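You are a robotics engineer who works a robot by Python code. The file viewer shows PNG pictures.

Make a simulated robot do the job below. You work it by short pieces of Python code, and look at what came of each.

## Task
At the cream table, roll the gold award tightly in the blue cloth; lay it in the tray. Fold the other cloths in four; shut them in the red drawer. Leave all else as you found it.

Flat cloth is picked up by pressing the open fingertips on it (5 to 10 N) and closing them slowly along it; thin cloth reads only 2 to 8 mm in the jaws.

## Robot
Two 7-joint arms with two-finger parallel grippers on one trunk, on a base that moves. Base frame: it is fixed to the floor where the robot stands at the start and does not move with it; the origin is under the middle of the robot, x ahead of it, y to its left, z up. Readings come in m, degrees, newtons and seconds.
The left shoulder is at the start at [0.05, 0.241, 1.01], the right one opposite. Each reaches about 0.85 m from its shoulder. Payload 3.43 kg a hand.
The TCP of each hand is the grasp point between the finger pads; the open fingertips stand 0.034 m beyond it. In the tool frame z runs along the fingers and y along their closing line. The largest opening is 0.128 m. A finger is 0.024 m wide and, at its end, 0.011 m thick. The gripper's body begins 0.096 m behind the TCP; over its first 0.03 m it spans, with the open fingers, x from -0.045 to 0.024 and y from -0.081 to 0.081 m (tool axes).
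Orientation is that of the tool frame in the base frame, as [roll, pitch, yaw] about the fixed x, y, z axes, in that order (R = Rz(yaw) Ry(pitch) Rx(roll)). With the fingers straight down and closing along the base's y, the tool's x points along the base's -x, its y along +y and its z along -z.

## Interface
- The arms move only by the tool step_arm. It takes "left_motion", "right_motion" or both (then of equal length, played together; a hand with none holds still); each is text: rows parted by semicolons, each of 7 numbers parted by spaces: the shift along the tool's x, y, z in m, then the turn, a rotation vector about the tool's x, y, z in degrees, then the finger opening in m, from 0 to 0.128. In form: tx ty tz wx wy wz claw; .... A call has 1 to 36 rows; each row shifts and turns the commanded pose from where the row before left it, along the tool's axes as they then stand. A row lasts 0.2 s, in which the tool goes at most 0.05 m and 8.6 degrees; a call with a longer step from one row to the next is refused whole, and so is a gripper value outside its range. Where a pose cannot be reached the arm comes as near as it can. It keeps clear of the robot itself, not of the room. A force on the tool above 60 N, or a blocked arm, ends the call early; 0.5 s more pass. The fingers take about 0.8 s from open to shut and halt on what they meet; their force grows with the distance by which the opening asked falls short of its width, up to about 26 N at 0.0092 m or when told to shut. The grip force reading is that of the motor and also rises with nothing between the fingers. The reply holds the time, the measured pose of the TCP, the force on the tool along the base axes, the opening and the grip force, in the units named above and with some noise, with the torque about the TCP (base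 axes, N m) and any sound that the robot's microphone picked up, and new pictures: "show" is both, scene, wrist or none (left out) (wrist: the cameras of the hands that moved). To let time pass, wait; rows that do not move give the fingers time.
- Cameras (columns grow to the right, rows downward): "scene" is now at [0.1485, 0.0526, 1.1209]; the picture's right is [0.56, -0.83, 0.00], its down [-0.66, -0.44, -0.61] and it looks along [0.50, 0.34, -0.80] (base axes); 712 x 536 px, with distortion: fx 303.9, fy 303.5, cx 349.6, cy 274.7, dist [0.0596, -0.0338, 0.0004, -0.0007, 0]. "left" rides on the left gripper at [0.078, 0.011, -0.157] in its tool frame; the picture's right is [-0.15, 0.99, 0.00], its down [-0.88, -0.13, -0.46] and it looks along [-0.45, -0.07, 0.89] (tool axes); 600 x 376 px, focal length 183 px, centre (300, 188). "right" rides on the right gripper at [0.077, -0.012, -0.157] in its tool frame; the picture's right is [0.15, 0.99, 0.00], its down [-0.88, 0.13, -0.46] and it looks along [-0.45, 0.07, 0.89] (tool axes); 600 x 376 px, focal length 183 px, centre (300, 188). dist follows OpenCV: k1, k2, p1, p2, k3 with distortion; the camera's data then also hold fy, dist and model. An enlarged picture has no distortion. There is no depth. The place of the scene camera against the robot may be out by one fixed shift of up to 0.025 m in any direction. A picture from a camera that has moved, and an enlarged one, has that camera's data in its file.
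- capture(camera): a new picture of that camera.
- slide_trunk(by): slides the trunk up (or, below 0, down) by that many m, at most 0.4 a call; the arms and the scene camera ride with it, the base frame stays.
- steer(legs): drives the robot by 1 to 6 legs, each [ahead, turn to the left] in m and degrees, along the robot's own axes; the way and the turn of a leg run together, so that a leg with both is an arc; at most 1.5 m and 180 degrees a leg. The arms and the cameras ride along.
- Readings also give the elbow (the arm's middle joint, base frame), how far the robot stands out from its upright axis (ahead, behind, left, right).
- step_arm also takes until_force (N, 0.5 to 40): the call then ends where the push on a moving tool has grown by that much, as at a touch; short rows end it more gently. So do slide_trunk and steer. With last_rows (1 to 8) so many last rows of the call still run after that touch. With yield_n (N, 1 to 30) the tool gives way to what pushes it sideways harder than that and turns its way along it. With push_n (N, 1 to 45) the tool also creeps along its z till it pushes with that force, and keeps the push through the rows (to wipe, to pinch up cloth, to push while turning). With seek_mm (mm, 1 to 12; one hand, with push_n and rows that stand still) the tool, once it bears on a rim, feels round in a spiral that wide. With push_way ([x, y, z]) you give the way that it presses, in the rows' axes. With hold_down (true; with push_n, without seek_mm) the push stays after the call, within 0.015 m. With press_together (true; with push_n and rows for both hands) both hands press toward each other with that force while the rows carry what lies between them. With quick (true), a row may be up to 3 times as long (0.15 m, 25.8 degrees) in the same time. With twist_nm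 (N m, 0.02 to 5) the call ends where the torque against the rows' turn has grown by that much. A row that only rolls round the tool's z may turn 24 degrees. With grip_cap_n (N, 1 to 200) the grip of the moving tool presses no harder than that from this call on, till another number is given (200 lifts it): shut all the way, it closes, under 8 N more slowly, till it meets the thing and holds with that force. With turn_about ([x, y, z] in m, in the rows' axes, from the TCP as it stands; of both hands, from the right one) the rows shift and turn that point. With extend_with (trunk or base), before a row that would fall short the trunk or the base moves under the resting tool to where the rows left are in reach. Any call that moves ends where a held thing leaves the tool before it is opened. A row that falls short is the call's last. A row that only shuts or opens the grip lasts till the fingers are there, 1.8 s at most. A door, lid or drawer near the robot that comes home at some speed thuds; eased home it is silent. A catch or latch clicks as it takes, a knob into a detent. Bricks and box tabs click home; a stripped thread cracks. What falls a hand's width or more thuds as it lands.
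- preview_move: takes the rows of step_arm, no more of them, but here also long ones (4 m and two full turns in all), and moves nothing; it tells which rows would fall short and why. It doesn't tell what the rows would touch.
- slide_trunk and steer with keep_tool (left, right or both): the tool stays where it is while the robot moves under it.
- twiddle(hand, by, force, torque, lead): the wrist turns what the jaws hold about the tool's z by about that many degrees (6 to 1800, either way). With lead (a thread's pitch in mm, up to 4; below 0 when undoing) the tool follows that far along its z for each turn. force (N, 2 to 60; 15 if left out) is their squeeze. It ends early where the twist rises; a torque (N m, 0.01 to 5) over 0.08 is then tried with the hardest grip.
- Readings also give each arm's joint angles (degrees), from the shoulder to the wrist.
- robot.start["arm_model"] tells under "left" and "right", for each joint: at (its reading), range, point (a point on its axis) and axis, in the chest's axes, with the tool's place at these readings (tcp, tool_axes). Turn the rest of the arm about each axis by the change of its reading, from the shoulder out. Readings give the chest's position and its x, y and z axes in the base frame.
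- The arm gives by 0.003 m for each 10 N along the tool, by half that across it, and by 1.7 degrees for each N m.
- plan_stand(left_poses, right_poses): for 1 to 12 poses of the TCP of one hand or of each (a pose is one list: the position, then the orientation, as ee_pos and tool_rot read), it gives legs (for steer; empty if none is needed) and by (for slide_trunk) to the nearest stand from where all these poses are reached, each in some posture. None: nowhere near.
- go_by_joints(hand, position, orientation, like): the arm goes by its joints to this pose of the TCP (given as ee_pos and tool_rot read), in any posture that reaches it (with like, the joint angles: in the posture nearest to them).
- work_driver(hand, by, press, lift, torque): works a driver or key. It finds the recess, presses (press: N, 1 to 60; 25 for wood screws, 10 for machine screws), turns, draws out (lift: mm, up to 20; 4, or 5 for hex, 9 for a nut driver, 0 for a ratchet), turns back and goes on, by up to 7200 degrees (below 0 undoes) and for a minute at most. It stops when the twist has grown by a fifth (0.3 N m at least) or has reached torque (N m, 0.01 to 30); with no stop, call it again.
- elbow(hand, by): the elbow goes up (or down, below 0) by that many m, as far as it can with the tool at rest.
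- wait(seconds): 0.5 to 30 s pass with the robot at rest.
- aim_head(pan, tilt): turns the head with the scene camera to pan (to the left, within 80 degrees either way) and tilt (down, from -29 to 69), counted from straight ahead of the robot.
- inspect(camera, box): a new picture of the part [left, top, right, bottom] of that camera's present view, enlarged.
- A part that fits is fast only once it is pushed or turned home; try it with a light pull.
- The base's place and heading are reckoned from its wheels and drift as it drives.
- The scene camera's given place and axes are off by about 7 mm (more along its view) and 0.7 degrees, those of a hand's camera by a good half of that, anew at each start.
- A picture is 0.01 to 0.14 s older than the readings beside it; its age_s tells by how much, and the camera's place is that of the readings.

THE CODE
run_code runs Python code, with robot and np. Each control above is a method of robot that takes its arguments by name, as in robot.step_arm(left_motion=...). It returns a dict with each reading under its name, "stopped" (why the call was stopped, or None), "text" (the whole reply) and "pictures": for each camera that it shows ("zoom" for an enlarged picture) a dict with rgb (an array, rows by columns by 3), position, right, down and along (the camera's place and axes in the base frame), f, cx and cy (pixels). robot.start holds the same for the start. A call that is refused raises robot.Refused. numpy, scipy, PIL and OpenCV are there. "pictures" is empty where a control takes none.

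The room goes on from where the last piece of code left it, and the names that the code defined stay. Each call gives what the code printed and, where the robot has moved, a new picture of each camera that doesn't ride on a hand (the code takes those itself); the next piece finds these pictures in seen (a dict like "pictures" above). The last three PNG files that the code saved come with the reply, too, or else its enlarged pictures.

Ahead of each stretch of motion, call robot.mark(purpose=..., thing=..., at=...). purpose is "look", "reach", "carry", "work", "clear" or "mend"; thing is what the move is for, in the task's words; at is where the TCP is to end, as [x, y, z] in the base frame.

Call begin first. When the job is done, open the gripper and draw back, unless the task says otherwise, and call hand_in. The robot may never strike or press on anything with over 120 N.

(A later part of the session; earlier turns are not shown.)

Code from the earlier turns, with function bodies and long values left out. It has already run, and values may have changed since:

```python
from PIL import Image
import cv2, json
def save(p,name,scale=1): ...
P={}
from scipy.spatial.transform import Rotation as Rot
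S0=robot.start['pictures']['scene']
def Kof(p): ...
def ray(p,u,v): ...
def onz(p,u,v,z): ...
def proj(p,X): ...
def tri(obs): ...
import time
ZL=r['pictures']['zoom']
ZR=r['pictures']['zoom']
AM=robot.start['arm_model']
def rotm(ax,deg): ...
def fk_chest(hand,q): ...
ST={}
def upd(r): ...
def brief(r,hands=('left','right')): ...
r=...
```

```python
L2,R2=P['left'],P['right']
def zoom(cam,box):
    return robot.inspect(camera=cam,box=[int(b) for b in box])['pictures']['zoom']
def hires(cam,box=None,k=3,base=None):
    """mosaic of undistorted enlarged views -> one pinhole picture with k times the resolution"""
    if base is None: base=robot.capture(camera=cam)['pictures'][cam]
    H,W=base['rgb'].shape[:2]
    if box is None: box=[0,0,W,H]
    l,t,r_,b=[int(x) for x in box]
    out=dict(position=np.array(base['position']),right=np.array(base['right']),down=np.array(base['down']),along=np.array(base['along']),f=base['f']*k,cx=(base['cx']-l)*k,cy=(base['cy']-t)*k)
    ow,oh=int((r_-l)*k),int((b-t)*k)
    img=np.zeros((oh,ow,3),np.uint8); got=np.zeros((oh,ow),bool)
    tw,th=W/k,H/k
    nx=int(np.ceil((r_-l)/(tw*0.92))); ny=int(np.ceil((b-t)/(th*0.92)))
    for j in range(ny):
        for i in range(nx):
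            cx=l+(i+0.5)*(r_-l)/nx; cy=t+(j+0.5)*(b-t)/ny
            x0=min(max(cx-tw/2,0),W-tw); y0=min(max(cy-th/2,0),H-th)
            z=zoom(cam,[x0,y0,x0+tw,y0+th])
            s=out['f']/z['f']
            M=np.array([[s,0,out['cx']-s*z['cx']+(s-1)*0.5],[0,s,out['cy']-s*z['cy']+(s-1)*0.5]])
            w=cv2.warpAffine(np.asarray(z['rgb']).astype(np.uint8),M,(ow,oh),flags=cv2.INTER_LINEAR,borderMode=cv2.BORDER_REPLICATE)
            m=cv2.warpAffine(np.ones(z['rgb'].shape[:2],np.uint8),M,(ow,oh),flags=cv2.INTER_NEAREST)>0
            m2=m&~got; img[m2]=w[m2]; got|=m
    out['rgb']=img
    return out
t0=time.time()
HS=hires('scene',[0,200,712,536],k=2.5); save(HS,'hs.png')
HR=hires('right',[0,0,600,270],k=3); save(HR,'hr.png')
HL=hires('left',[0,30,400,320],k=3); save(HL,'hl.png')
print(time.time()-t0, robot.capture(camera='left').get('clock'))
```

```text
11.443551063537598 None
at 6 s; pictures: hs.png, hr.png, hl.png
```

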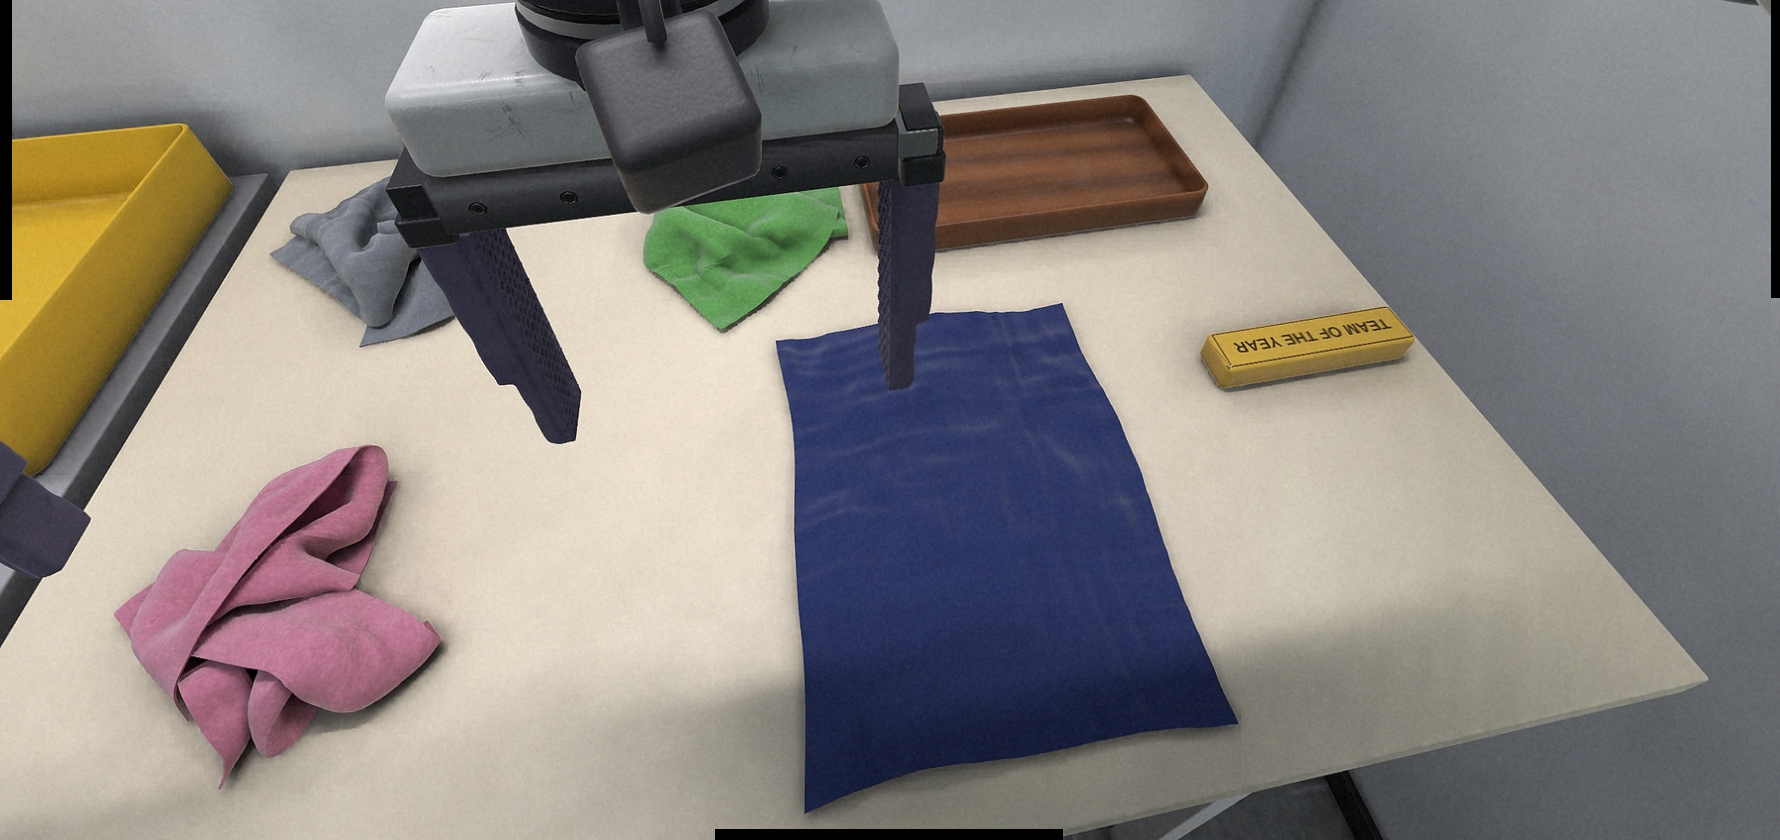

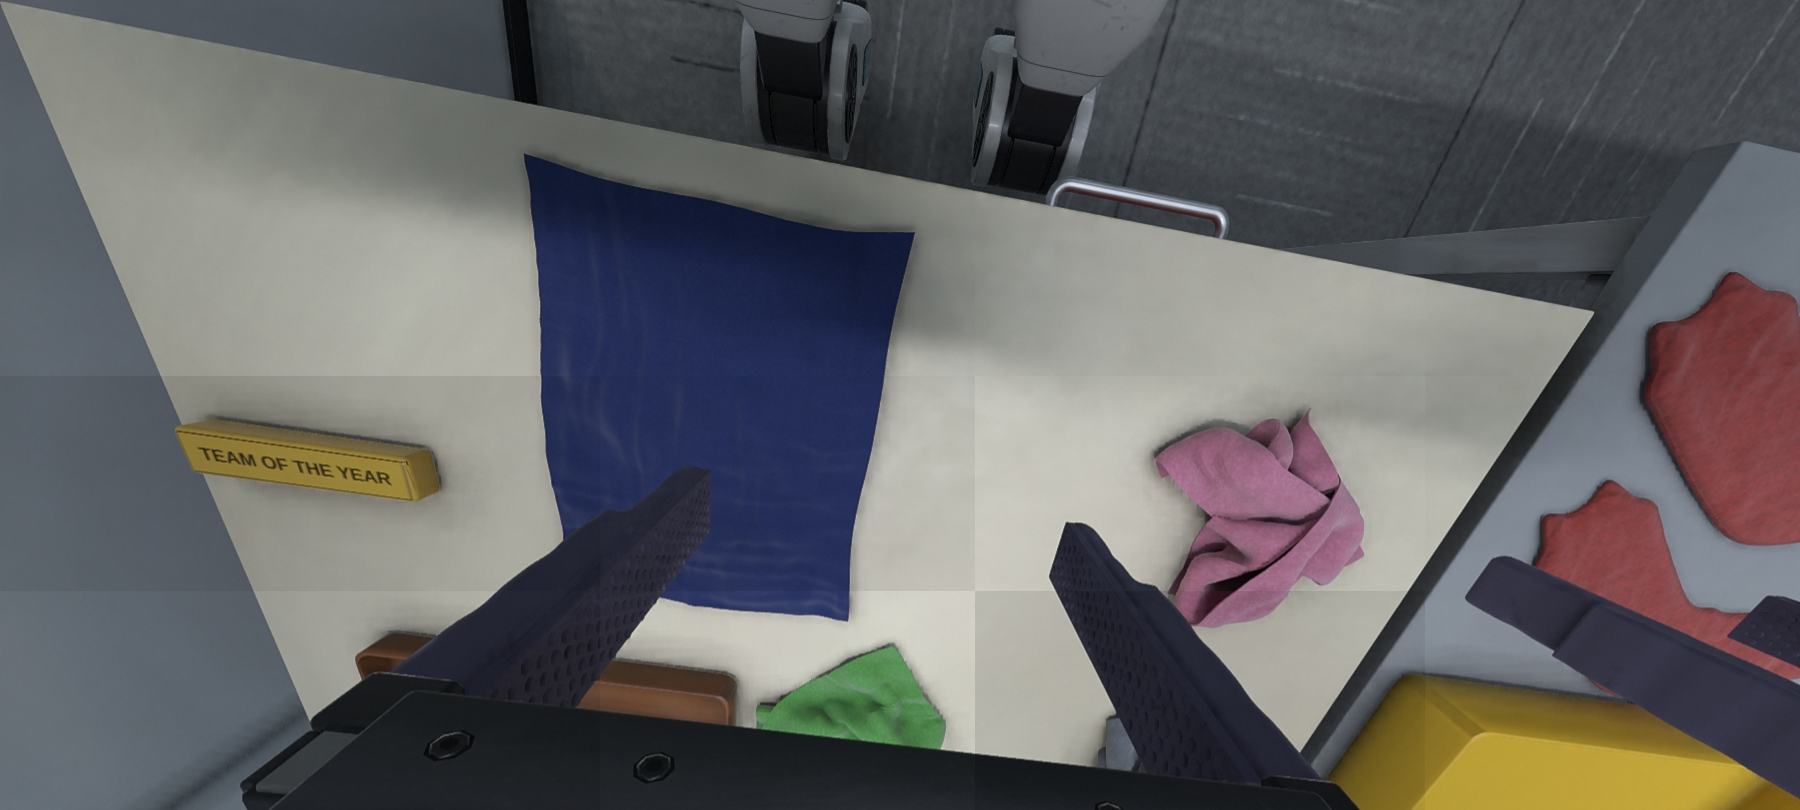

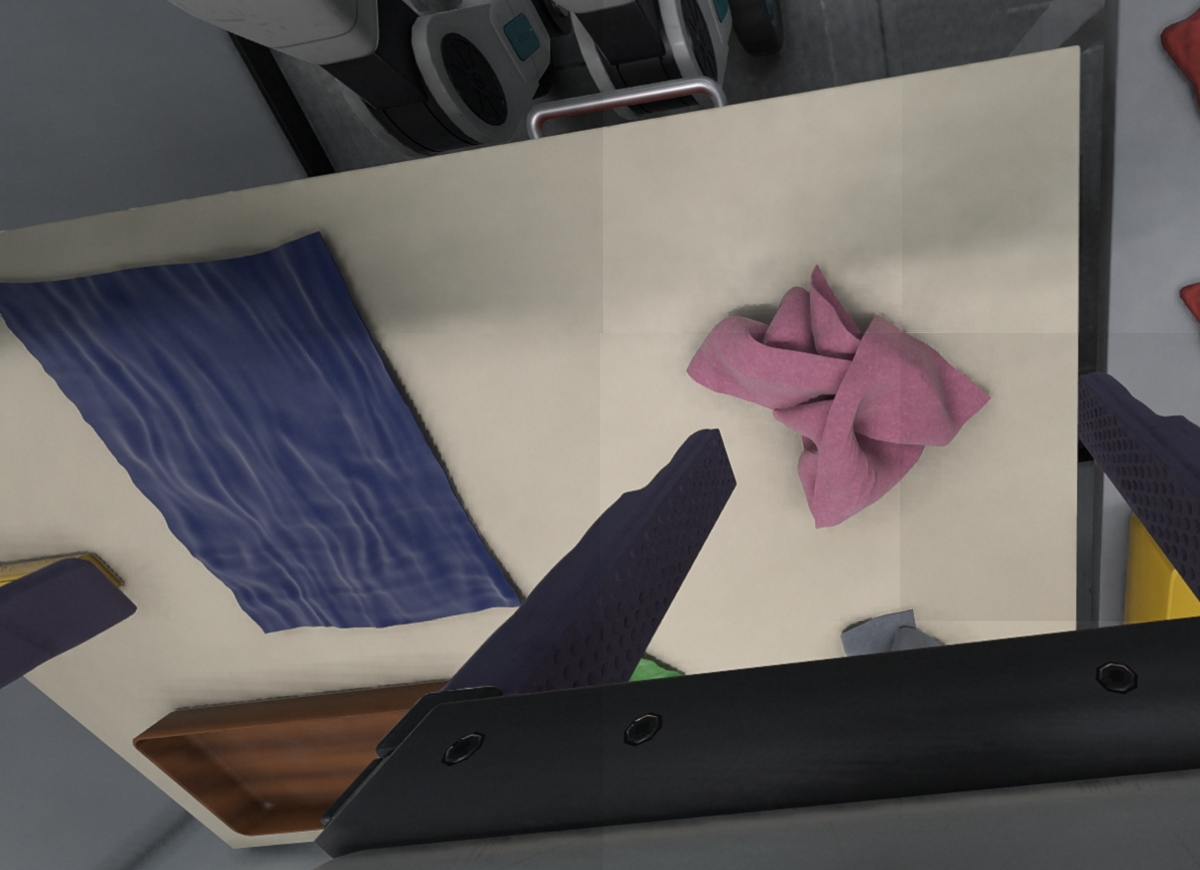

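```python
from scipy.optimize import least_squares
def Rof(rpy): return Rot.from_euler('xyz',rpy,degrees=True).as_matrix()
def rpyof(R): return Rot.from_matrix(R).as_euler('xyz',degrees=True)
def pose(h): return np.array(ST[h+'_ee_pos'],float),Rof(ST[h+'_tool_rot'])
def corr(p,c,chest=None):
    """c: 3 shift in camera axes, 3 rotation (rad) in camera axes"""
    q=dict(p); C=np.stack([p['right'],p['down'],p['along']],1)
    U,_,Vt=np.linalg.svd(C); C=U@Vt
    q['position']=np.array(p['position'])+C@c[:3]
    C2=C@Rot.from_rotvec(c[3:6]).as_matrix()
    q['right'],q['down'],q['along']=C2[:,0],C2[:,1],C2[:,2]
    return q
cams={'s':HS,'r':HR,'l':HL}
pts={'FL':(0,{'r':(1593,312),'l':(1079,46)}),'FR':(0,{'s':(1708,679),'r':(-1,2)}),'BR':(0,{'s':(1190,74),'l':(233,848)}),
'bNL':(None,{'s':(805,813),'r':(914,233),'l':(319,232)}),'bNR':(None,{'s':(1238,723),'r':(524,154)}),'bFL':(None,{'s':(776,341),'r':(848,621),'l':(521,606)}),
'bFR':(None,{'s':(1062,303),'l':(265,633)}),'g':(None,{'s':(722,331),'r':(893,644)}),'p1':(None,{'s':(220,789),'r':(1309,408),'l':(817,265)}),
'p2':(None,{'s':(114,613),'r':(1364,556),'l':(990,398)}),'gr':(None,{'s':(359,346),'l':(913,610)})}
pr,Rr=pose('right'); pl,Rl=pose('left')
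known=[('r',pr+Rr@[0,-.064,.034],(710,497)),('r',pr+Rr@[0,.064,.034],(1057,549)),('l',pl+Rl@[0,-.064,.034],(727,457)),('l',pl+Rl@[0,.064,.034],(1080,404)),
 ('s',pr+Rr@[0,.064,.034],(578.5,415)),('s',pr+Rr@[0,-.064,.034],(883,366))]
for c,X,uv in known: print(c,proj(cams[c],X),uv)
names=list(pts)
X0=[tri([(cams[c],*uv) for c,uv in pts[n][1].items()])[0] for n in names]
def res(x):
    C={c:corr(cams[c],x[6*i:6*i+6]) for i,c in enumerate('srl')}; zt=x[18]; out=[]
    for j,n in enumerate(names):
        X=x[19+3*j:22+3*j]
        for c,uv in pts[n][1].items(): out+=list((proj(C[c],X)[0]-uv)/1.2)
        if pts[n][0]==0: out.append((X[2]-zt)/0.0005)
        elif n[0]=='b': out.append((X[2]-zt-0.003)/0.002)
    for c,X,uv in known: out+=list((proj(C[c],X)[0]-uv)/4)
    out+=list(x[0:3]/0.015)+list(x[3:6]/np.radians(0.6))
    for i in(1,2): out+=list(x[6*i:6*i+3]/0.003)+list(x[6*i+3:6*i+6]/np.radians(0.35))
    return np.array(out)
x0=np.r_[np.zeros(18),0.74,np.ravel(X0)]
sol=least_squares(res,x0,x_scale=0.01)
x=sol.x; print('cost',sol.cost,len(sol.fun))
for i,c in enumerate('srl'): print(c,x[6*i:6*i+3],np.degrees(x[6*i+3:6*i+6]))
print('zt',x[18]); 
for j,n in enumerate(names): print(n,x[19+3*j:22+3*j])
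CAL={'scene':x[0:6].copy(),'right':x[6:12].copy(),'left':x[12:18].copy()}
PT={n:x[19+3*j:22+3*j].copy() for j,n in enumerate(names)}
print(np.round(sol.fun,1))
```

```text
r [[724.5183 492.3479]] (710, 497)
r [[1064.217   539.1915]] (1057, 549)
l [[734.9018 447.76  ]] (727, 457)
l [[1073.4551  401.3304]] (1080, 404)
s [[556.9338 390.3295]] (578.5, 415)
s [[864.0718 344.9603]] (883, 366)
cost 9.161983994645047 89
s [-0.0061 -0.0119 -0.0029] [-0.2189 -0.2132  0.4354]
r [ 0.0021 -0.0021  0.0016] [ 0.1739  0.4064 -0.0012]
l [ 0.     -0.0027  0.0052] [-0.0189  0.0468  0.2381]
zt 0.783562038342763
FL [0.3747 0.5525 0.7834]
FR [ 0.5899 -0.4113  0.7835]
BR [ 1.2044 -0.2735  0.7835]
bNL [0.5044 0.1004 0.786 ]
bNR [ 0.5542 -0.1344  0.7874]
bFL [0.7975 0.1578 0.7883]
bFR [ 0.8469 -0.0769  0.7884]
g [0.8021 0.2022 0.7931]
p1 [0.4992 0.4105 0.7876]
p2 [0.5787 0.534  0.7886]
gr [0.7816 0.4974 0.7828]
[ 0.4  0.4 -0.4 -0.1 -0.2  0.  -0.3  0.1 -0.3 -0.  -0.5 -0.1 -0.5  0.1 -0.2 -0.1 -0.  -0.  -0.1 -0.1  0.1 -0.3  0.2  0.3  0.   0.4  0.4  0.2  0.2 -0.3  0.4
  0.4 -0.4  0.9  0.4 -0.   0.4 -0.2  0.9 -0.2  0.1 -0.2  0.  -0.2 -0.3 -0.2 -0.4  0.  -0.2 -0.1 -0.4 -0.1 -0.7  0.1  0.1  0.   0.3  0.   0.4  0.7  0.5 -0.4
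 -0.7  0.8 -0.6 -0.7  0.5  0.4  0.2 -0.2  0.4 -0.4 -0.8 -0.2 -0.4 -0.4  0.7  0.7 -0.7  0.5  0.5  1.2 -0.   0.  -0.9  1.7 -0.1  0.1  0.7]
at 6 s; pictures: none, as the robot has not moved
```

```python
from PIL import ImageDraw
ZT=0.7835
TH=np.radians(12.6); TO=np.array([0.3747,0.5525,ZT]); TR=Rot.from_euler('z',TH).as_matrix()
def W(t): return TO+TR@np.array(t,float)      # table frame (u into the table, v to the left, h over the top) -> base
def T(w): return TR.T@(np.array(w,float)-TO)
def cal(p,cam): return corr(p,CAL[cam])
def pick(p,u,v,h=0.0): return T(onz(p,u,v,ZT+h))
def tproj(p,t): return proj(p,(np.atleast_2d(np.array(t,float))@TR.T)+TO)
def ortho(p,ur=(-0.05,0.68),vr=(-1.02,0.03),h=0.0,ppm=1500,grid=0.05,name=None,gamma=1.0):
    Wd=int((vr[1]-vr[0])*ppm); Hd=int((ur[1]-ur[0])*ppm)
    vv,uu=np.meshgrid(vr[1]-np.arange(Wd)/ppm,ur[1]-np.arange(Hd)/ppm)
    px=tproj(p,np.stack([uu.ravel(),vv.ravel(),np.full(uu.size,h)],1)).astype(np.float32)
    im=cv2.remap(np.asarray(p['rgb']).astype(np.uint8),px[:,0].reshape(Hd,Wd),px[:,1].reshape(Hd,Wd),cv2.INTER_CUBIC)
    if gamma!=1: im=(255*(im/255.)**gamma).astype(np.uint8)
    raw=im.copy()
    if grid:
        ov=im.copy()
        for u in np.arange(np.ceil(ur[0]/grid),np.floor(ur[1]/grid)+1)*grid:
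            y=int(round((ur[1]-u)*ppm)); cv2.line(ov,(0,y),(Wd,y),(0,255,255),1); cv2.putText(im,f'{u:.2f}',(2,y-2),0,0.45,(255,0,0),1); cv2.putText(ov,f'{u:.2f}',(2,y-2),0,0.45,(255,0,0),1)
        for v in np.arange(np.ceil(vr[0]/grid),np.floor(vr[1]/grid)+1)*grid:
            x=int(round((vr[1]-v)*ppm)); cv2.line(ov,(x,0),(x,Hd),(0,255,255),1); cv2.putText(im,f'{v:.2f}',(x+2,12),0,0.45,(255,0,0),1); cv2.putText(ov,f'{v:.2f}',(x+2,12),0,0.45,(255,0,0),1)
        im=cv2.addWeighted(im,0.65,ov,0.35,0)
    if name: Image.fromarray(im).save(name)
    return raw
cHS,cHR,cHL=cal(HS,'scene'),cal(HR,'right'),cal(HL,'left')
ortho(cHS,name='o1.png');
for n in PT: print(n,T(PT[n]))
print('robot',T(ST['chest position']))
ZA=cal(zoom('scene',[470,305,590,375]),'scene'); save(ZA,'z1.png',2)
ZB=cal(zoom('right',[52,120,152,183]),'right'); save(ZB,'z2.png',2)
```

```text
FL [ 0.     -0.0001 -0.0001]
FR [-0.0002 -0.9875  0.    ]
BR [ 0.6295 -0.9871 -0.    ]
bNL [ 0.028  -0.4695  0.0025]
bNR [ 0.0254 -0.7095  0.0039]
bFL [ 0.3265 -0.4774  0.0048]
bFR [ 0.3235 -0.7172  0.0049]
g [ 0.3407 -0.435   0.0096]
p1 [ 0.0905 -0.1657  0.0041]
p2 [ 0.1951 -0.0625  0.0051]
gr [ 0.3851 -0.1426 -0.0007]
robot [-0.2349 -0.4838  0.366 ]
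at 6 s; pictures: o1.png, z1.png, z2.png
```

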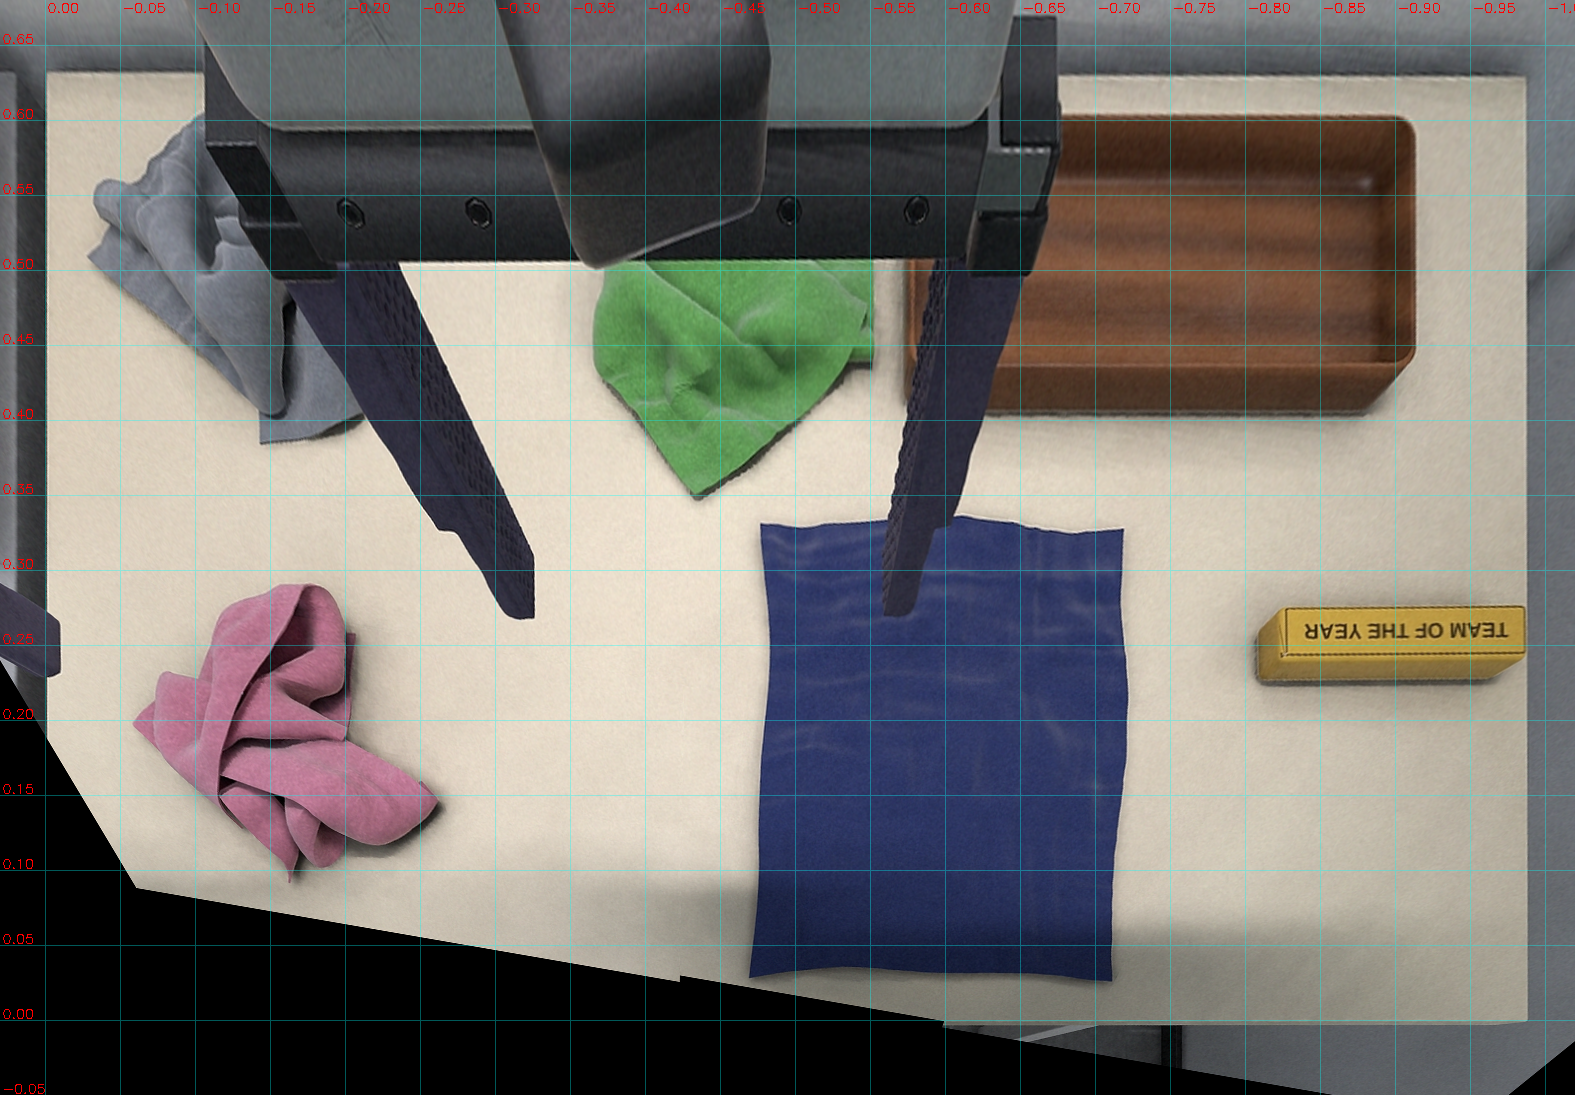

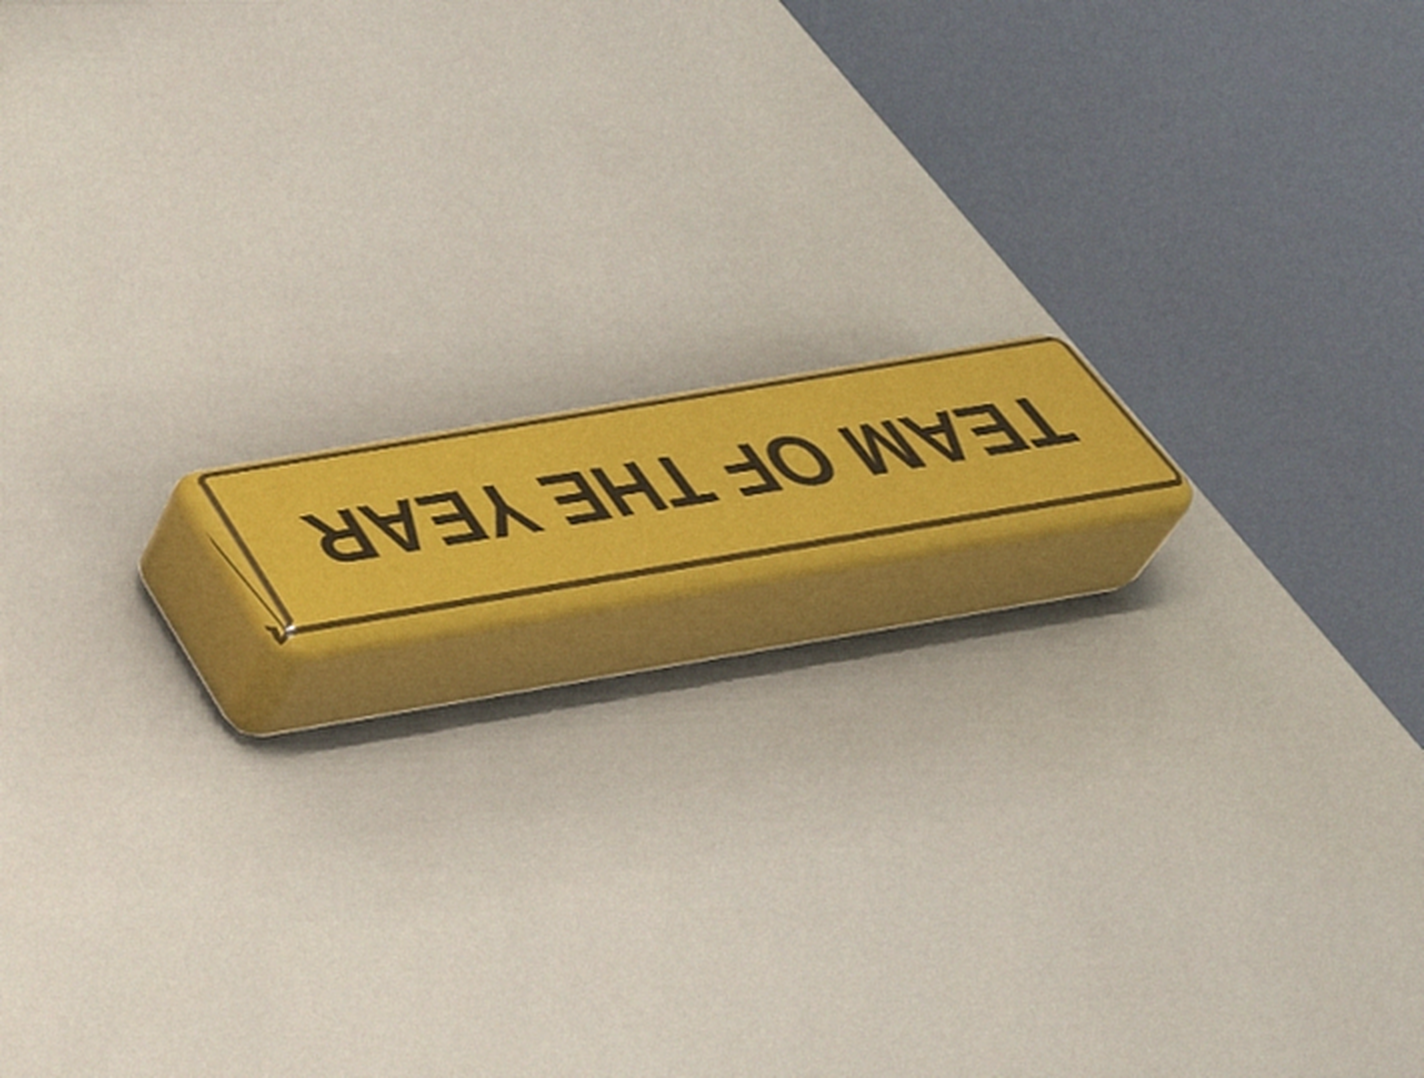

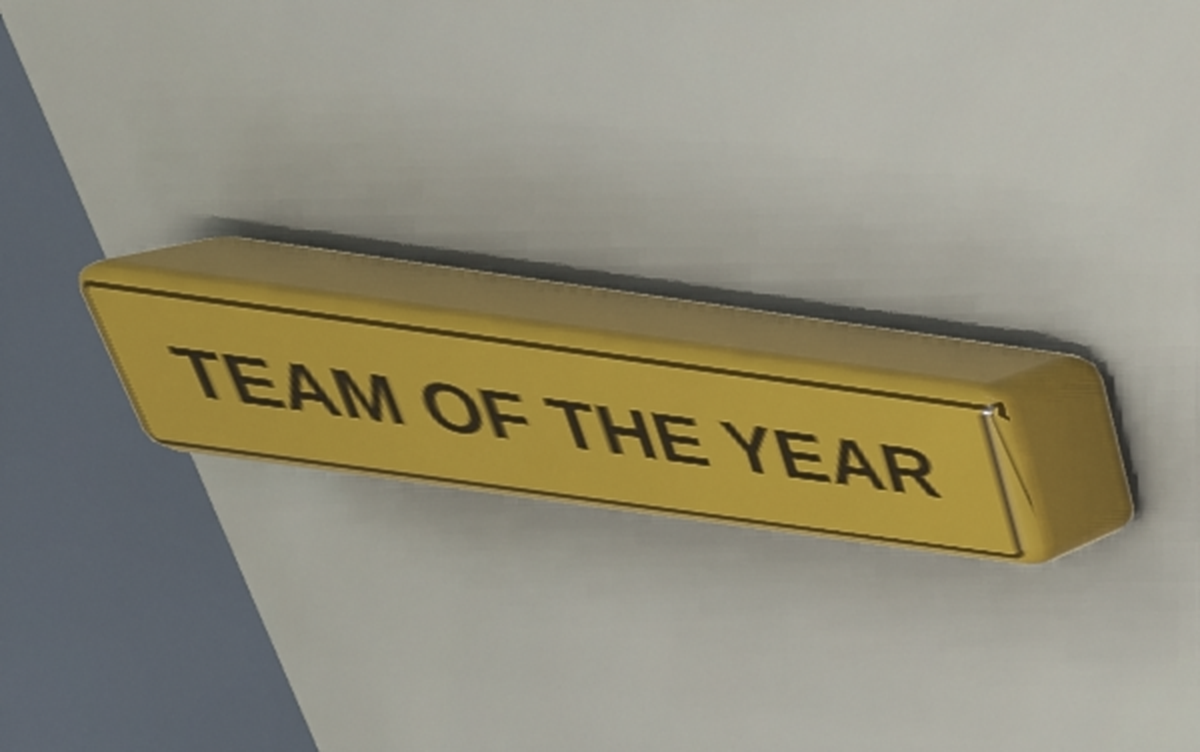

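```python
for n,a,b in [('near left',(292,630),(985,408)),('far left',(203,476),(1020,556)),('near right',(1181,481),(85,283)),('far right',(1057,338),(160,442))]:
    X,e=tri([(ZA,a[0]/2,a[1]/2),(ZB,b[0]/2,b[1]/2)]); print(n,T(X),e)
for uv in [(260,737),(1115,590),(138,575),(225,722)]: print(pick(ZA,uv[0]/2,uv[1]/2,0.002))
for uv in [(1075,354),(232,236),(1133,515)]: print(pick(ZB,uv[0]/2,uv[1]/2,0.002))
print('tray',[pick(cHS,*uv,h).round(3) for uv,h in[((1207,186),0.03),((1140,96),0.03),((1195,215),0),((880,250),0),((865,190),0.03)]])
print(T(tri([(cHS,1207,186),(cHL,135,742)])[0]),T(tri([(cHS,1140,96),(cHL,240,833)])[0]))
```

```text
near left [ 0.2291 -0.8108  0.0244] [0.0004 0.0004]
far left [ 0.2586 -0.8122  0.0234] [0.0005 0.0005]
near right [ 0.2305 -0.9624  0.024 ] [0.0005 0.0005]
far right [ 0.2611 -0.9645  0.0214] [0.0006 0.0006]
[ 0.2252 -0.8108  0.002 ]
[ 0.2265 -0.9592  0.002 ]
[ 0.2566 -0.8067  0.002 ]
[ 0.2287 -0.8068  0.002 ]
[ 0.2248 -0.8103  0.002 ]
[ 0.226  -0.9589  0.002 ]
[ 0.2566 -0.8063  0.002 ]
tray [array([ 0.413, -0.887,  0.03 ]), array([ 0.559, -0.887,  0.03 ]), array([ 0.407, -0.88 ,  0.   ]), array([ 0.415, -0.578,  0.   ]), array([ 0.465, -0.573,  0.03 ])]
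[ 0.4116 -0.8854  0.0314] [ 0.5562 -0.8845  0.0324]
at 6 s; pictures: none, as the robot has not moved
```

```python
from scipy.spatial.transform import Slerp
TIP=0.034
def unit(v): v=np.array(v,float); return v/np.linalg.norm(v)
def ori(cam=180,lean=0,leandir=180):
    """tool axes in the table frame. cam: heading (deg) of the tool's x (camera side) with the fingers down; then the hand's body leans by `lean` toward heading `leandir` (180: toward the robot)"""
    x=np.array([np.cos(np.radians(cam)),np.sin(np.radians(cam)),0]); z=np.array([0,0,-1.]); R=np.stack([x,np.cross(z,x),z],1)
    d=np.array([np.cos(np.radians(leandir)),np.sin(np.radians(leandir)),0])
    return rotm(np.cross([0,0,1.],d),lean)@R
def cur(h):
    p,R=pose(h); Rt=TR.T@R
    return T(p)+TIP*Rt[:,2],Rt
GRIP={'left':0.128,'right':0.128}
def dense(h,wps,N=40,rnd=0.0):
    p0,R0=cur(h); Ps=[p0];Rs=[R0];Gs=[GRIP[h]]
    for w in wps:
        w=list(w)+[None]*3
        Ps.append(Ps[-1] if w[0] is None else np.array(w[0],float)); Rs.append(Rs[-1] if w[1] is None else w[1]); Gs.append(Gs[-1] if w[2] is None else w[2])
    n=len(wps); s=np.linspace(0,n,n*N+1); Ps=np.array(Ps)
    P_=np.stack([np.interp(s,np.arange(n+1),Ps[:,i]) for i in range(3)],1)
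    if rnd>0:
        for k in range(1,n):
            a=np.linalg.norm(Ps[k]-Ps[k-1]); b=np.linalg.norm(Ps[k+1]-Ps[k])
            if a<1e-4 or b<1e-4: continue
            fa=min(0.5,rnd/a); fb=min(0.5,rnd/b); i0=int(round((k-fa)*N)); i1=int(round((k+fb)*N)); im=k*N
            if i0==im or i1==im: continue
            A=P_[i0].copy();B=P_[i1].copy(); t=np.r_[np.linspace(0,.5,im-i0+1),np.linspace(.5,1,i1-im+1)[1:]][:,None]
            P_[i0:i1+1]=(1-t)**2*A+2*t*(1-t)*Ps[k]+t*t*B
    Q=Slerp(np.arange(n+1),Rot.from_matrix(np.array(Rs)))(s)
    return P_,Q,np.interp(s,np.arange(n+1),Gs)
def plan(L=None,R=None,v=0.18,w=36,rnd=0.03,ramp=0.45,gv=0.12,tail=0):
    D={h:dense(h,x,rnd=rnd) for h,x in(('left',L),('right',R)) if x is not None}
    dt=0
    for h,(P_,Q,G) in D.items():
        tcp=P_-TIP*Q.as_matrix()[:,:,2]; n=(len(P_)-1)//40
        vv=np.repeat(np.broadcast_to(v,n),40); ww=np.repeat(np.broadcast_to(w,n),40)
        dt=np.maximum(dt,np.maximum.reduce([np.linalg.norm(np.diff(tcp,axis=0),axis=1)/vv,np.degrees((Q[:-1].inv()*Q[1:]).magnitude())/ww,np.abs(np.diff(G))/gv]))
    tt=np.r_[0,np.cumsum(dt+1e-7)]; Tt=tt[-1]; rp=min(ramp,Tt)
    nr=max(1,int(np.ceil((Tt+rp)/0.2))); t=np.arange(1,nr+1)/nr*(Tt+rp)
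    tau=np.where(t<rp,t*t/(2*max(rp,1e-9)),np.where(t>Tt,Tt-(Tt+rp-t)**2/(2*max(rp,1e-9)),t-rp/2)) if rp>0 else t
    idx=np.interp(tau,tt,np.arange(len(tt))); out={}
    for h,(P_,Q,G) in D.items():
        k=np.arange(len(P_)); Pn=np.stack([np.interp(idx,k,P_[:,i]) for i in range(3)],1); Qn=Slerp(k,Q)(np.clip(idx,0,k[-1])).as_matrix(); Gn=np.interp(idx,k,G)
        pp,Rp=P_[0]-TIP*Q[0].as_matrix()[:,2],Q[0].as_matrix(); rows=[]
        for p,Rm,g in zip(Pn,Qn,Gn):
            tcp=p-TIP*Rm[:,2]; rows.append(np.r_[Rp.T@(tcp-pp),np.degrees(Rot.from_matrix(Rp.T@Rm).as_rotvec()),g]); pp,Rp=tcp,Rm
        rows+=[np.r_[np.zeros(6),Gn[-1]]]*tail
        out[h]=np.array(rows)
    return out
def txt(rows): return '; '.join(' '.join(f'{x:.5f}' for x in r) for r in rows)
def thin(rows,maxn=36):
    k=int(np.ceil(len(rows)/maxn)); out=[]
    for i in range(0,len(rows),k):
        p=np.zeros(3);Rm=np.eye(3)
        for r in rows[i:i+k]: p=p+Rm@r[:3]; Rm=Rm@Rot.from_rotvec(np.radians(r[3:6])).as_matrix()
        out.append(np.r_[p,np.degrees(Rot.from_matrix(Rm).as_rotvec()),r[6]])
    return np.array(out)
def prev(pl):
    try: return robot.preview_move(**{h+'_motion':txt(thin(r)) for h,r in pl.items()})['text']
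    except robot.Refused as e: return 'REFUSED '+str(e)
def state(hands=('left','right')):
    for h in hands:
        p,Rt=cur(h); print(f" {h}: tip {p.round(4)} z {Rt[:,2].round(2)} x {Rt[:,0].round(2)} F {(TR.T@ST[h+'_force']).round(1)} w {ST[h+'_width']} gf {ST[h+'_finger_force']} q {ST[h+'_joint angles']} elb {T(ST[h+'_elbow']).round(2)}")
def run(pl,check=True,quiet=False,**kw):
    if check:
        t=prev(pl)
        if not t.startswith('every row is in reach'): print('PREVIEW:',t); raise RuntimeError('not run')
    n=len(next(iter(pl.values()))); k=int(np.ceil(n/36)); m=int(np.ceil(n/k))
    for i in range(0,n,m):
        r=upd(robot.step_arm(**{h+'_motion':txt(x[i:i+m]) for h,x in pl.items()},**kw))
        for h,x in pl.items(): GRIP[h]=float(x[i:i+m][-1][6])
        if r['stopped']: break
    extra=[l for l in r['text'].split('\n') if not l.startswith(('left_','right_','clock','trunk travel','robot x','stands out','chest','head pan'))]
    if not quiet or r['stopped']: print(f"t={r['clock']} rows={n} stopped={r['stopped']}",extra); state(pl.keys())
    return r
def go(L=None,R=None,v=0.18,w=36,rnd=0.03,ramp=0.45,gv=0.12,tail=0,**kw): return run(plan(L,R,v,w,rnd,ramp,gv,tail),**kw)
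def mark(purpose,thing,tip,R=None):
    z=np.array([0,0,-1.]) if R is None else R[:,2]
    robot.mark(purpose=purpose,thing=thing,at=W(np.array(tip,float)-TIP*z).round(4).tolist())
state()
AW=np.array([0.2435,-0.886,0])
for cam in (90,):
    pl=plan(R=[(AW+[0,0,0.08],ori(cam),0.075),(AW+[0,0,0.004],)]); print(cam,len(pl['right']),prev(pl))
pl=plan(R=[([0.2,-0.7,0.15],ori(45)),([0.22,-0.8,0.12],ori(-40)),(AW+[0,0,0.08],ori(-90),0.075),(AW+[0,0,0.004],)]); print(len(pl['right']),prev(pl))
pl=plan(R=[(AW+[0,0,0.08],ori(-90),0.075),(AW+[0,0,0.004],)]); print(len(pl['right']),prev(pl))
```

```text
left: tip [ 0.1336 -0.1187  0.1914] z [ 0.  0. -1.] x [-1.   -0.01 -0.  ] F [-0.2 -0.7  0.3] w 0.1281 gf 0.0 q [-18.1, 117.2, 22.5, 116.3, 114.2, -80.8, 34.0] elb [-0.13  0.03  0.5 ]
 right: tip [ 0.1378 -0.4664  0.225 ] z [-0. -0. -1.] x [-1.   -0.01  0.  ] F [0.5 0.9 0.8] w 0.1281 gf 0.0 q [106.2, 11.1, -83.9, 97.5, -72.8, 96.9, -91.8] elb [ 0.11 -0.76  0.45]
90 17 every row is in reach
42 every row is in reach
17 right hand would fall short: row 9, 10, 11, 12, 13, 14, 15 (row 9: joint 7 at its end (1 is at the shoulder); short by 0.021 m and 4.0 degrees; another posture of the arm reaches the last pose; with extend_with the robot looks for a place from which the rows are in reach)
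at 6 s; pictures: scene
```

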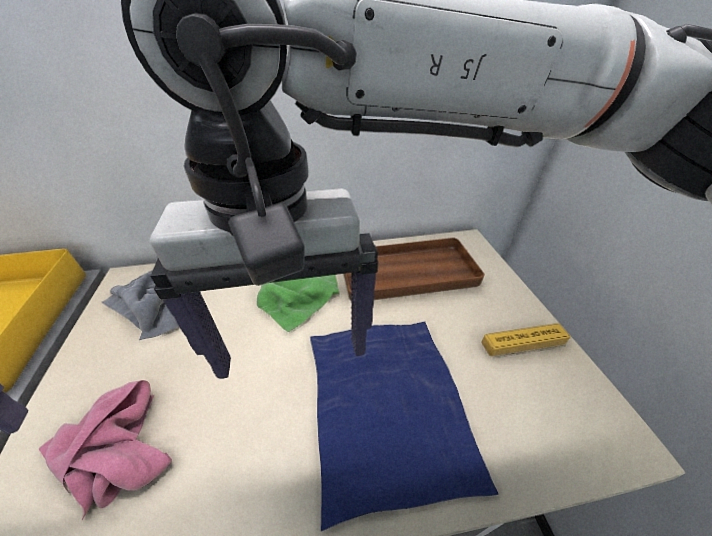

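```python
VC=-0.600
def rowsof(h,wps):
    p,Rp=cur(h); pp=p-TIP*Rp[:,2]; rows=[]
    for w in wps:
        tcp=np.array(w[0],float)-TIP*w[1][:,2]; rows.append(np.r_[Rp.T@(tcp-pp),np.degrees(Rot.from_matrix(Rp.T@w[1]).as_rotvec()),w[2] if len(w)>2 else 0.05]); pp,Rp=tcp,w[1]
    return np.array(rows)
def pv(L=None,R=None): return prev({h:rowsof(h,x) for h,x in(('left',L),('right',R)) if x is not None})
l0=cur('left')
Rseq=[(AW+[0,0,0.08],ori(90)),(AW+[0,0,0.004],ori(90)),([0.228,VC,0.05],ori(90)),([0.31,VC-0.085,0.05],ori(90)),([0.31,VC-0.085,0.0],ori(90)),([0.25,VC-0.085,0.07],ori(90,30)),([0.19,VC-0.085,0.035],ori(90,55)),([0.22,VC-0.085,0.1],ori(90,0)),
  ([0.26,VC-0.06,0.07],ori(90,-35)),([0.22,VC-0.04,0.02],ori(90,-35)),([0.2,VC-0.04,0.02],ori(90,0)),([0.17,VC-0.04,0.02],ori(90,55)),([0.12,VC-0.04,0.02],ori(90,55))]
Lseq=[l0,l0,l0,([0.31,VC+0.085,0.05],ori(90)),([0.31,VC+0.085,0.0],ori(90)),([0.25,VC+0.085,0.07],ori(90,30)),([0.19,VC+0.085,0.035],ori(90,55)),([0.22,VC+0.085,0.1],ori(90,0)),
  ([0.22,VC+0.04,0.01],ori(90,20)),([0.22,VC+0.04,0.02],ori(90,55)),([0.15,VC+0.1,0.08],ori(90,55)),([0.15,VC+0.15,0.12],ori(90,20)),([0.15,VC+0.15,0.12],ori(90,0))]
print(pv(Lseq,Rseq))
print(pv(None,Rseq)); print(pv(Lseq,None))
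```

```text
left hand would fall short: row 4, 5, 6, 7, 8, 9, 10, 11, 12, 13 (row 4: joint 1, 2 at its end (1 is at the shoulder); short by 0.217 m and 43.0 degrees; the last pose is in reach with the trunk moved by -0.3 m; with extend_with the robot looks for a place from which the rows are in reach)
right hand would fall short: row 7, 8, 12, 13 (row 7: joint 5 at its end (1 is at the shoulder); short by 0.034 m and 10.0 degrees; no clear posture reaches the last pose from here; it does with the base -0.1 m ahead and 0.0 to the left; it does with the tool turned by [8.0, -9.0, 9.0] degrees about the base axes; with extend_with the robot looks for a place from which the rows are in reach)
right hand would fall short: row 7, 8, 12, 13 (row 7: joint 5 at its end (1 is at the shoulder); short by 0.034 m and 10.0 degrees; no clear posture reaches the last pose from here; it does with the base -0.1 m ahead and 0.0 to the left; it does with the tool turned by [8.0, -9.0, 9.0] degrees about the base axes; with extend_with the robot looks for a place from which the rows are in reach)
left hand would fall short: row 4, 5, 6, 7, 8, 9, 10, 11, 12, 13 (row 4: joint 1, 2 at its end (1 is at the shoulder); short by 0.217 m and 43.0 degrees; the last pose is in reach with the trunk moved by -0.3 m; with extend_with the robot looks for a place from which the rows are in reach)
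at 6 s; pictures: scene
```

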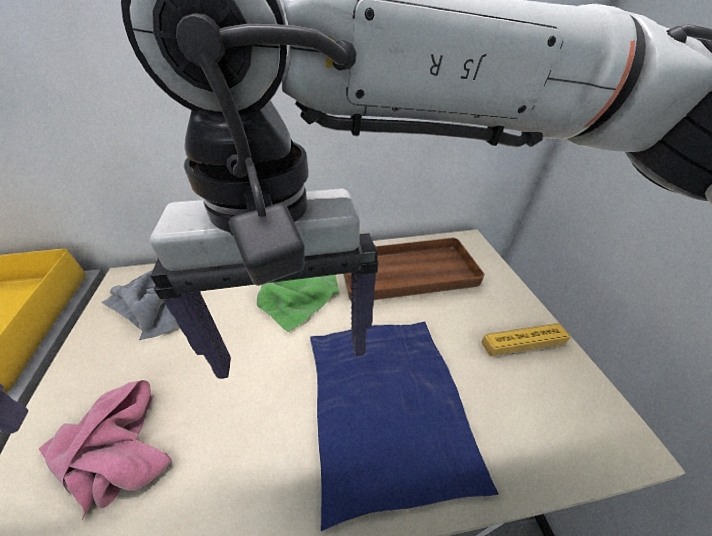

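```python
LIM=np.array(AM['left']['range'])
R0t=np.diag([-1.,1,-1])
def chest():
    return np.array(ST['chest position']),np.array(ST['chest axes']).T
def wrap(a): return (a+180)%360-180
def ikall(h,tip,Rt,psis=np.arange(-180,180,5),ch=None):
    c,C=chest() if ch is None else ch
    Rw=C.T@TR@Rt; tcp=C.T@(W(np.array(tip,float)-TIP*Rt[:,2])-c)
    sg=1 if h=='left' else -1
    S=np.array([0.05,sg*0.2412,0]); wc=tcp-0.236*Rw[:,2]-S; d=np.linalg.norm(wc)
    e=np.array([0.02,0,-0.31]); f=np.array([-0.02,0,-0.30])
    qs=np.linspace(7.6,144,300); ds=np.array([np.linalg.norm(e+rotm([0,-1,0],q)@f) for q in qs]) if 'DS' not in globals() else DS
    globals()['DS']=ds
    if d>ds[0] or d<ds[-1]: return []
    q4=np.interp(-d,-ds,qs); R4=rotm([0,-1,0],q4); w=e+R4@f
    a=unit(wc); b=unit(np.array([0,0,-1.])-a*(-a[2])); A=np.stack([a,b,np.cross(a,b)],1)
    a0=unit(w); b0=unit(e-a0*(e@a0)); A0=np.stack([a0,b0,np.cross(a0,b0)],1)
    out=[]
    R3s=Rot.from_rotvec(np.outer(np.radians(psis)*sg,a)).as_matrix()@(A@A0.T)
    E1=Rot.from_matrix(R3s).as_euler('YXZ',degrees=True)
    E2=Rot.from_matrix(np.transpose(R3s@R4,(0,2,1))@Rw@R0t.T).as_euler('ZYZ',degrees=True)
    for psi,R3,e1,e2 in zip(psis,R3s,E1,E2):
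        for b1,(y,x_,z) in enumerate((e1,(e1[0]+180,180-e1[1],e1[2]+180))):
            for b2,(z1,y1,z2) in enumerate((e2,(e2[0]+180,-e2[1],e2[2]+180))):
                q=wrap(np.array([-y,sg*x_,z,q4,z1,-y1,sg*z2]))
                m=np.minimum(q-LIM[:,0],LIM[:,1]-q)
                if m.min()>0: out.append(dict(psi=psi,b=(b1,b2),q=q,m=m[[0,1,2,4,5,6]].min(),elbow=T(c+C@(S+R3@e))))
    return out
import warnings; warnings.filterwarnings('ignore')
def show_ik(h,tip,Rt,ch=None):
    so=ikall(h,tip,Rt,ch=ch); s=''
    for b in[(0,0),(0,1),(1,0),(1,1)]:
        x=[o for o in so if o['b']==b and o['m']>4 and -30<=o['psi']]
        if x:
            o=max(x,key=lambda o:min(o['m'],35)-0.05*abs(o['psi']-60)); s+=f"\n    {b} psi {min(y['psi'] for y in x)}..{max(y['psi'] for y in x)} best {o['psi']} q {o['q'].round().astype(int).tolist()} elb {o['elbow'].round(2)}"
    return s or ' none'
for h in('left','right'):
    so=ikall(h,*cur(h),psis=np.arange(-180,180,1)); o=min(so,key=lambda o:np.abs(o['q']-ST[h+'_joint angles']).max()); print(h,o)
for cam in(90,-90):
  print('==== cam',cam)
  for n,tp,ln in[('award',AW,0),('flap',[0.31,VC-0.085,0],0),('flap2',[0.19,VC-0.085,0.035],50),('g',[0.22,VC-0.04,0.02],-35),('rel',[0.17,VC-0.04,0.02],55),('rel2',[0.1,VC-0.04,0.02],55)]:
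    print('R',n,show_ik('right',tp,ori(cam,ln)))
for n,tp,ln in[('flap',[0.31,VC+0.085,0],0),('flap2',[0.19,VC+0.085,0.035],50),('g',[0.22,VC+0.04,0.02],0),('rel',[0.2,VC+0.04,0.02],55),('rel2',[0.12,VC+0.04,0.02],55)]:
    print('L',n,show_ik('left',tp,ori(90,ln)))
```

```text
left {'psi': np.int64(111), 'b': (1, 0), 'q': array([-17.945 , 117.2669,  22.2891, 116.3513, 114.2503, -80.6148,  34.0082]), 'm': np.float64(29.73313323625905), 'elbow': array([-0.1249,  0.0302,  0.5018])}
right {'psi': np.int64(80), 'b': (0, 1), 'q': array([ 94.5278,   8.5187,  71.1972,  97.4756,  82.5909, 108.7207, -89.1782]), 'm': np.float64(6.279304071705951), 'elbow': array([ 0.1248, -0.7498,  0.3968])}
==== cam 90
R award 
    (0, 0) psi 45..120 best 95 q [78, 64, 91, 88, -85, -78, 115] elb [-0.03 -0.99  0.33]
    (0, 1) psi 45..120 best 95 q [78, 64, 91, 88, 95, 78, -65] elb [-0.03 -0.99  0.33]
    (1, 0) psi 135..150 best 145 q [-58, 138, -15, 88, -127, -45, 104] elb [ 0.03 -0.93  0.48]
    (1, 1) psi 135..150 best 145 q [-58, 138, -15, 88, 53, 45, -76] elb [ 0.03 -0.93  0.48]
R flap 
    (0, 0) psi 35..135 best 95 q [83, 33, 97, 76, -87, -78, 134] elb [ 0.09 -0.88  0.33]
    (0, 1) psi 35..135 best 95 q [83, 33, 97, 76, 93, 78, -46] elb [ 0.09 -0.88  0.33]
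R flap2 
    (0, 0) psi -25..115 best 35 q [-9, 35, 29, 143, 10, -78, 136] elb [-0.21 -0.9   0.11]
R g 
    (0, 0) psi 85..140 best 125 q [91, 10, 127, 45, -135, -96, 117] elb [ 0.13 -0.76  0.36]
    (0, 1) psi 85..140 best 125 q [91, 10, 127, 45, 45, 96, -63] elb [ 0.13 -0.76  0.36]
R rel 
    (0, 0) psi -30..110 best 15 q [-16, 26, 38, 140, 30, -71, 137] elb [-0.25 -0.85  0.09]
    (0, 1) psi -30..60 best 20 q [-13, 30, 41, 140, -150, 74, -38] elb [-0.23 -0.87  0.09]
R rel2  none
==== cam -90
R award 
    (0, 0) psi 45..120 best 95 q [78, 64, 91, 88, -85, -78, -65] elb [-0.03 -0.99  0.33]
    (0, 1) psi 45..120 best 95 q [78, 64, 91, 88, 95, 78, 115] elb [-0.03 -0.99  0.33]
    (1, 0) psi 135..150 best 145 q [-58, 138, -15, 88, -127, -45, -76] elb [ 0.03 -0.93  0.48]
    (1, 1) psi 135..150 best 145 q [-58, 138, -15, 88, 53, 45, 104] elb [ 0.03 -0.93  0.48]
R flap 
    (0, 0) psi 35..135 best 95 q [83, 33, 97, 76, -87, -78, -46] elb [ 0.09 -0.88  0.33]
    (0, 1) psi 35..135 best 95 q [83, 33, 97, 76, 93, 78, 134] elb [ 0.09 -0.88  0.33]
R flap2 
    (0, 0) psi -25..115 best 45 q [-2, 43, 37, 143, 9, -80, -34] elb [-0.18 -0.93  0.13]
R g 
    (0, 0) psi 85..140 best 125 q [91, 10, 127, 45, -135, -96, -63] elb [ 0.13 -0.76  0.36]
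    (0, 1) psi 85..140 best 125 q [91, 10, 127, 45, 45, 96, 117] elb [ 0.13 -0.76  0.36]
R rel 
    (0, 0) psi -30..110 best 30 q [-5, 36, 49, 140, 28, -78, -30] elb [-0.19 -0.9   0.11]
    (0, 1) psi -30..50 best 20 q [-13, 30, 41, 140, -150, 74, 142] elb [-0.23 -0.87  0.09]
R rel2  none
L flap 
    (0, 0) psi 15..145 best 75 q [75, -6, -81, 47, 72, -87, -38] elb [ 0.11 -0.29  0.29]
    (0, 1) psi 20..145 best 75 q [75, -6, -81, 47, -108, 87, 142] elb [ 0.11 -0.29  0.29]
L flap2 
    (0, 0) psi -25..130 best 10 q [11, -2, -63, 116, -35, -96, -38] elb [-0.12 -0.27  0.06]
    (0, 1) psi -25..130 best 10 q [11, -2, -63, 116, 145, 96, 142] elb [-0.12 -0.27  0.06]
L g 
    (0, 0) psi 35..145 best 75 q [75, -4, -83, 70, 73, -92, -18] elb [ 0.11 -0.28  0.29]
    (0, 1) psi 35..145 best 60 q [66, -5, -72, 70, -120, 100, 159] elb [ 0.1  -0.29  0.25]
L rel 
    (0, 0) psi -20..115 best 20 q [19, -4, -73, 104, -35, -95, -24] elb [-0.08 -0.28  0.08]
    (0, 1) psi -20..115 best 15 q [16, -5, -71, 104, 142, 92, 153] elb [-0.1  -0.29  0.07]
L rel2 
    (0, 0) psi -30..30 best 5 q [5, -5, -78, 111, -49, -97, -27] elb [-0.15 -0.29  0.06]
    (0, 1) psi -30..25 best 5 q [5, -5, -78, 111, 131, 97, 153] elb [-0.15 -0.29  0.06]
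at 6 s; pictures: none, as the robot has not moved
```

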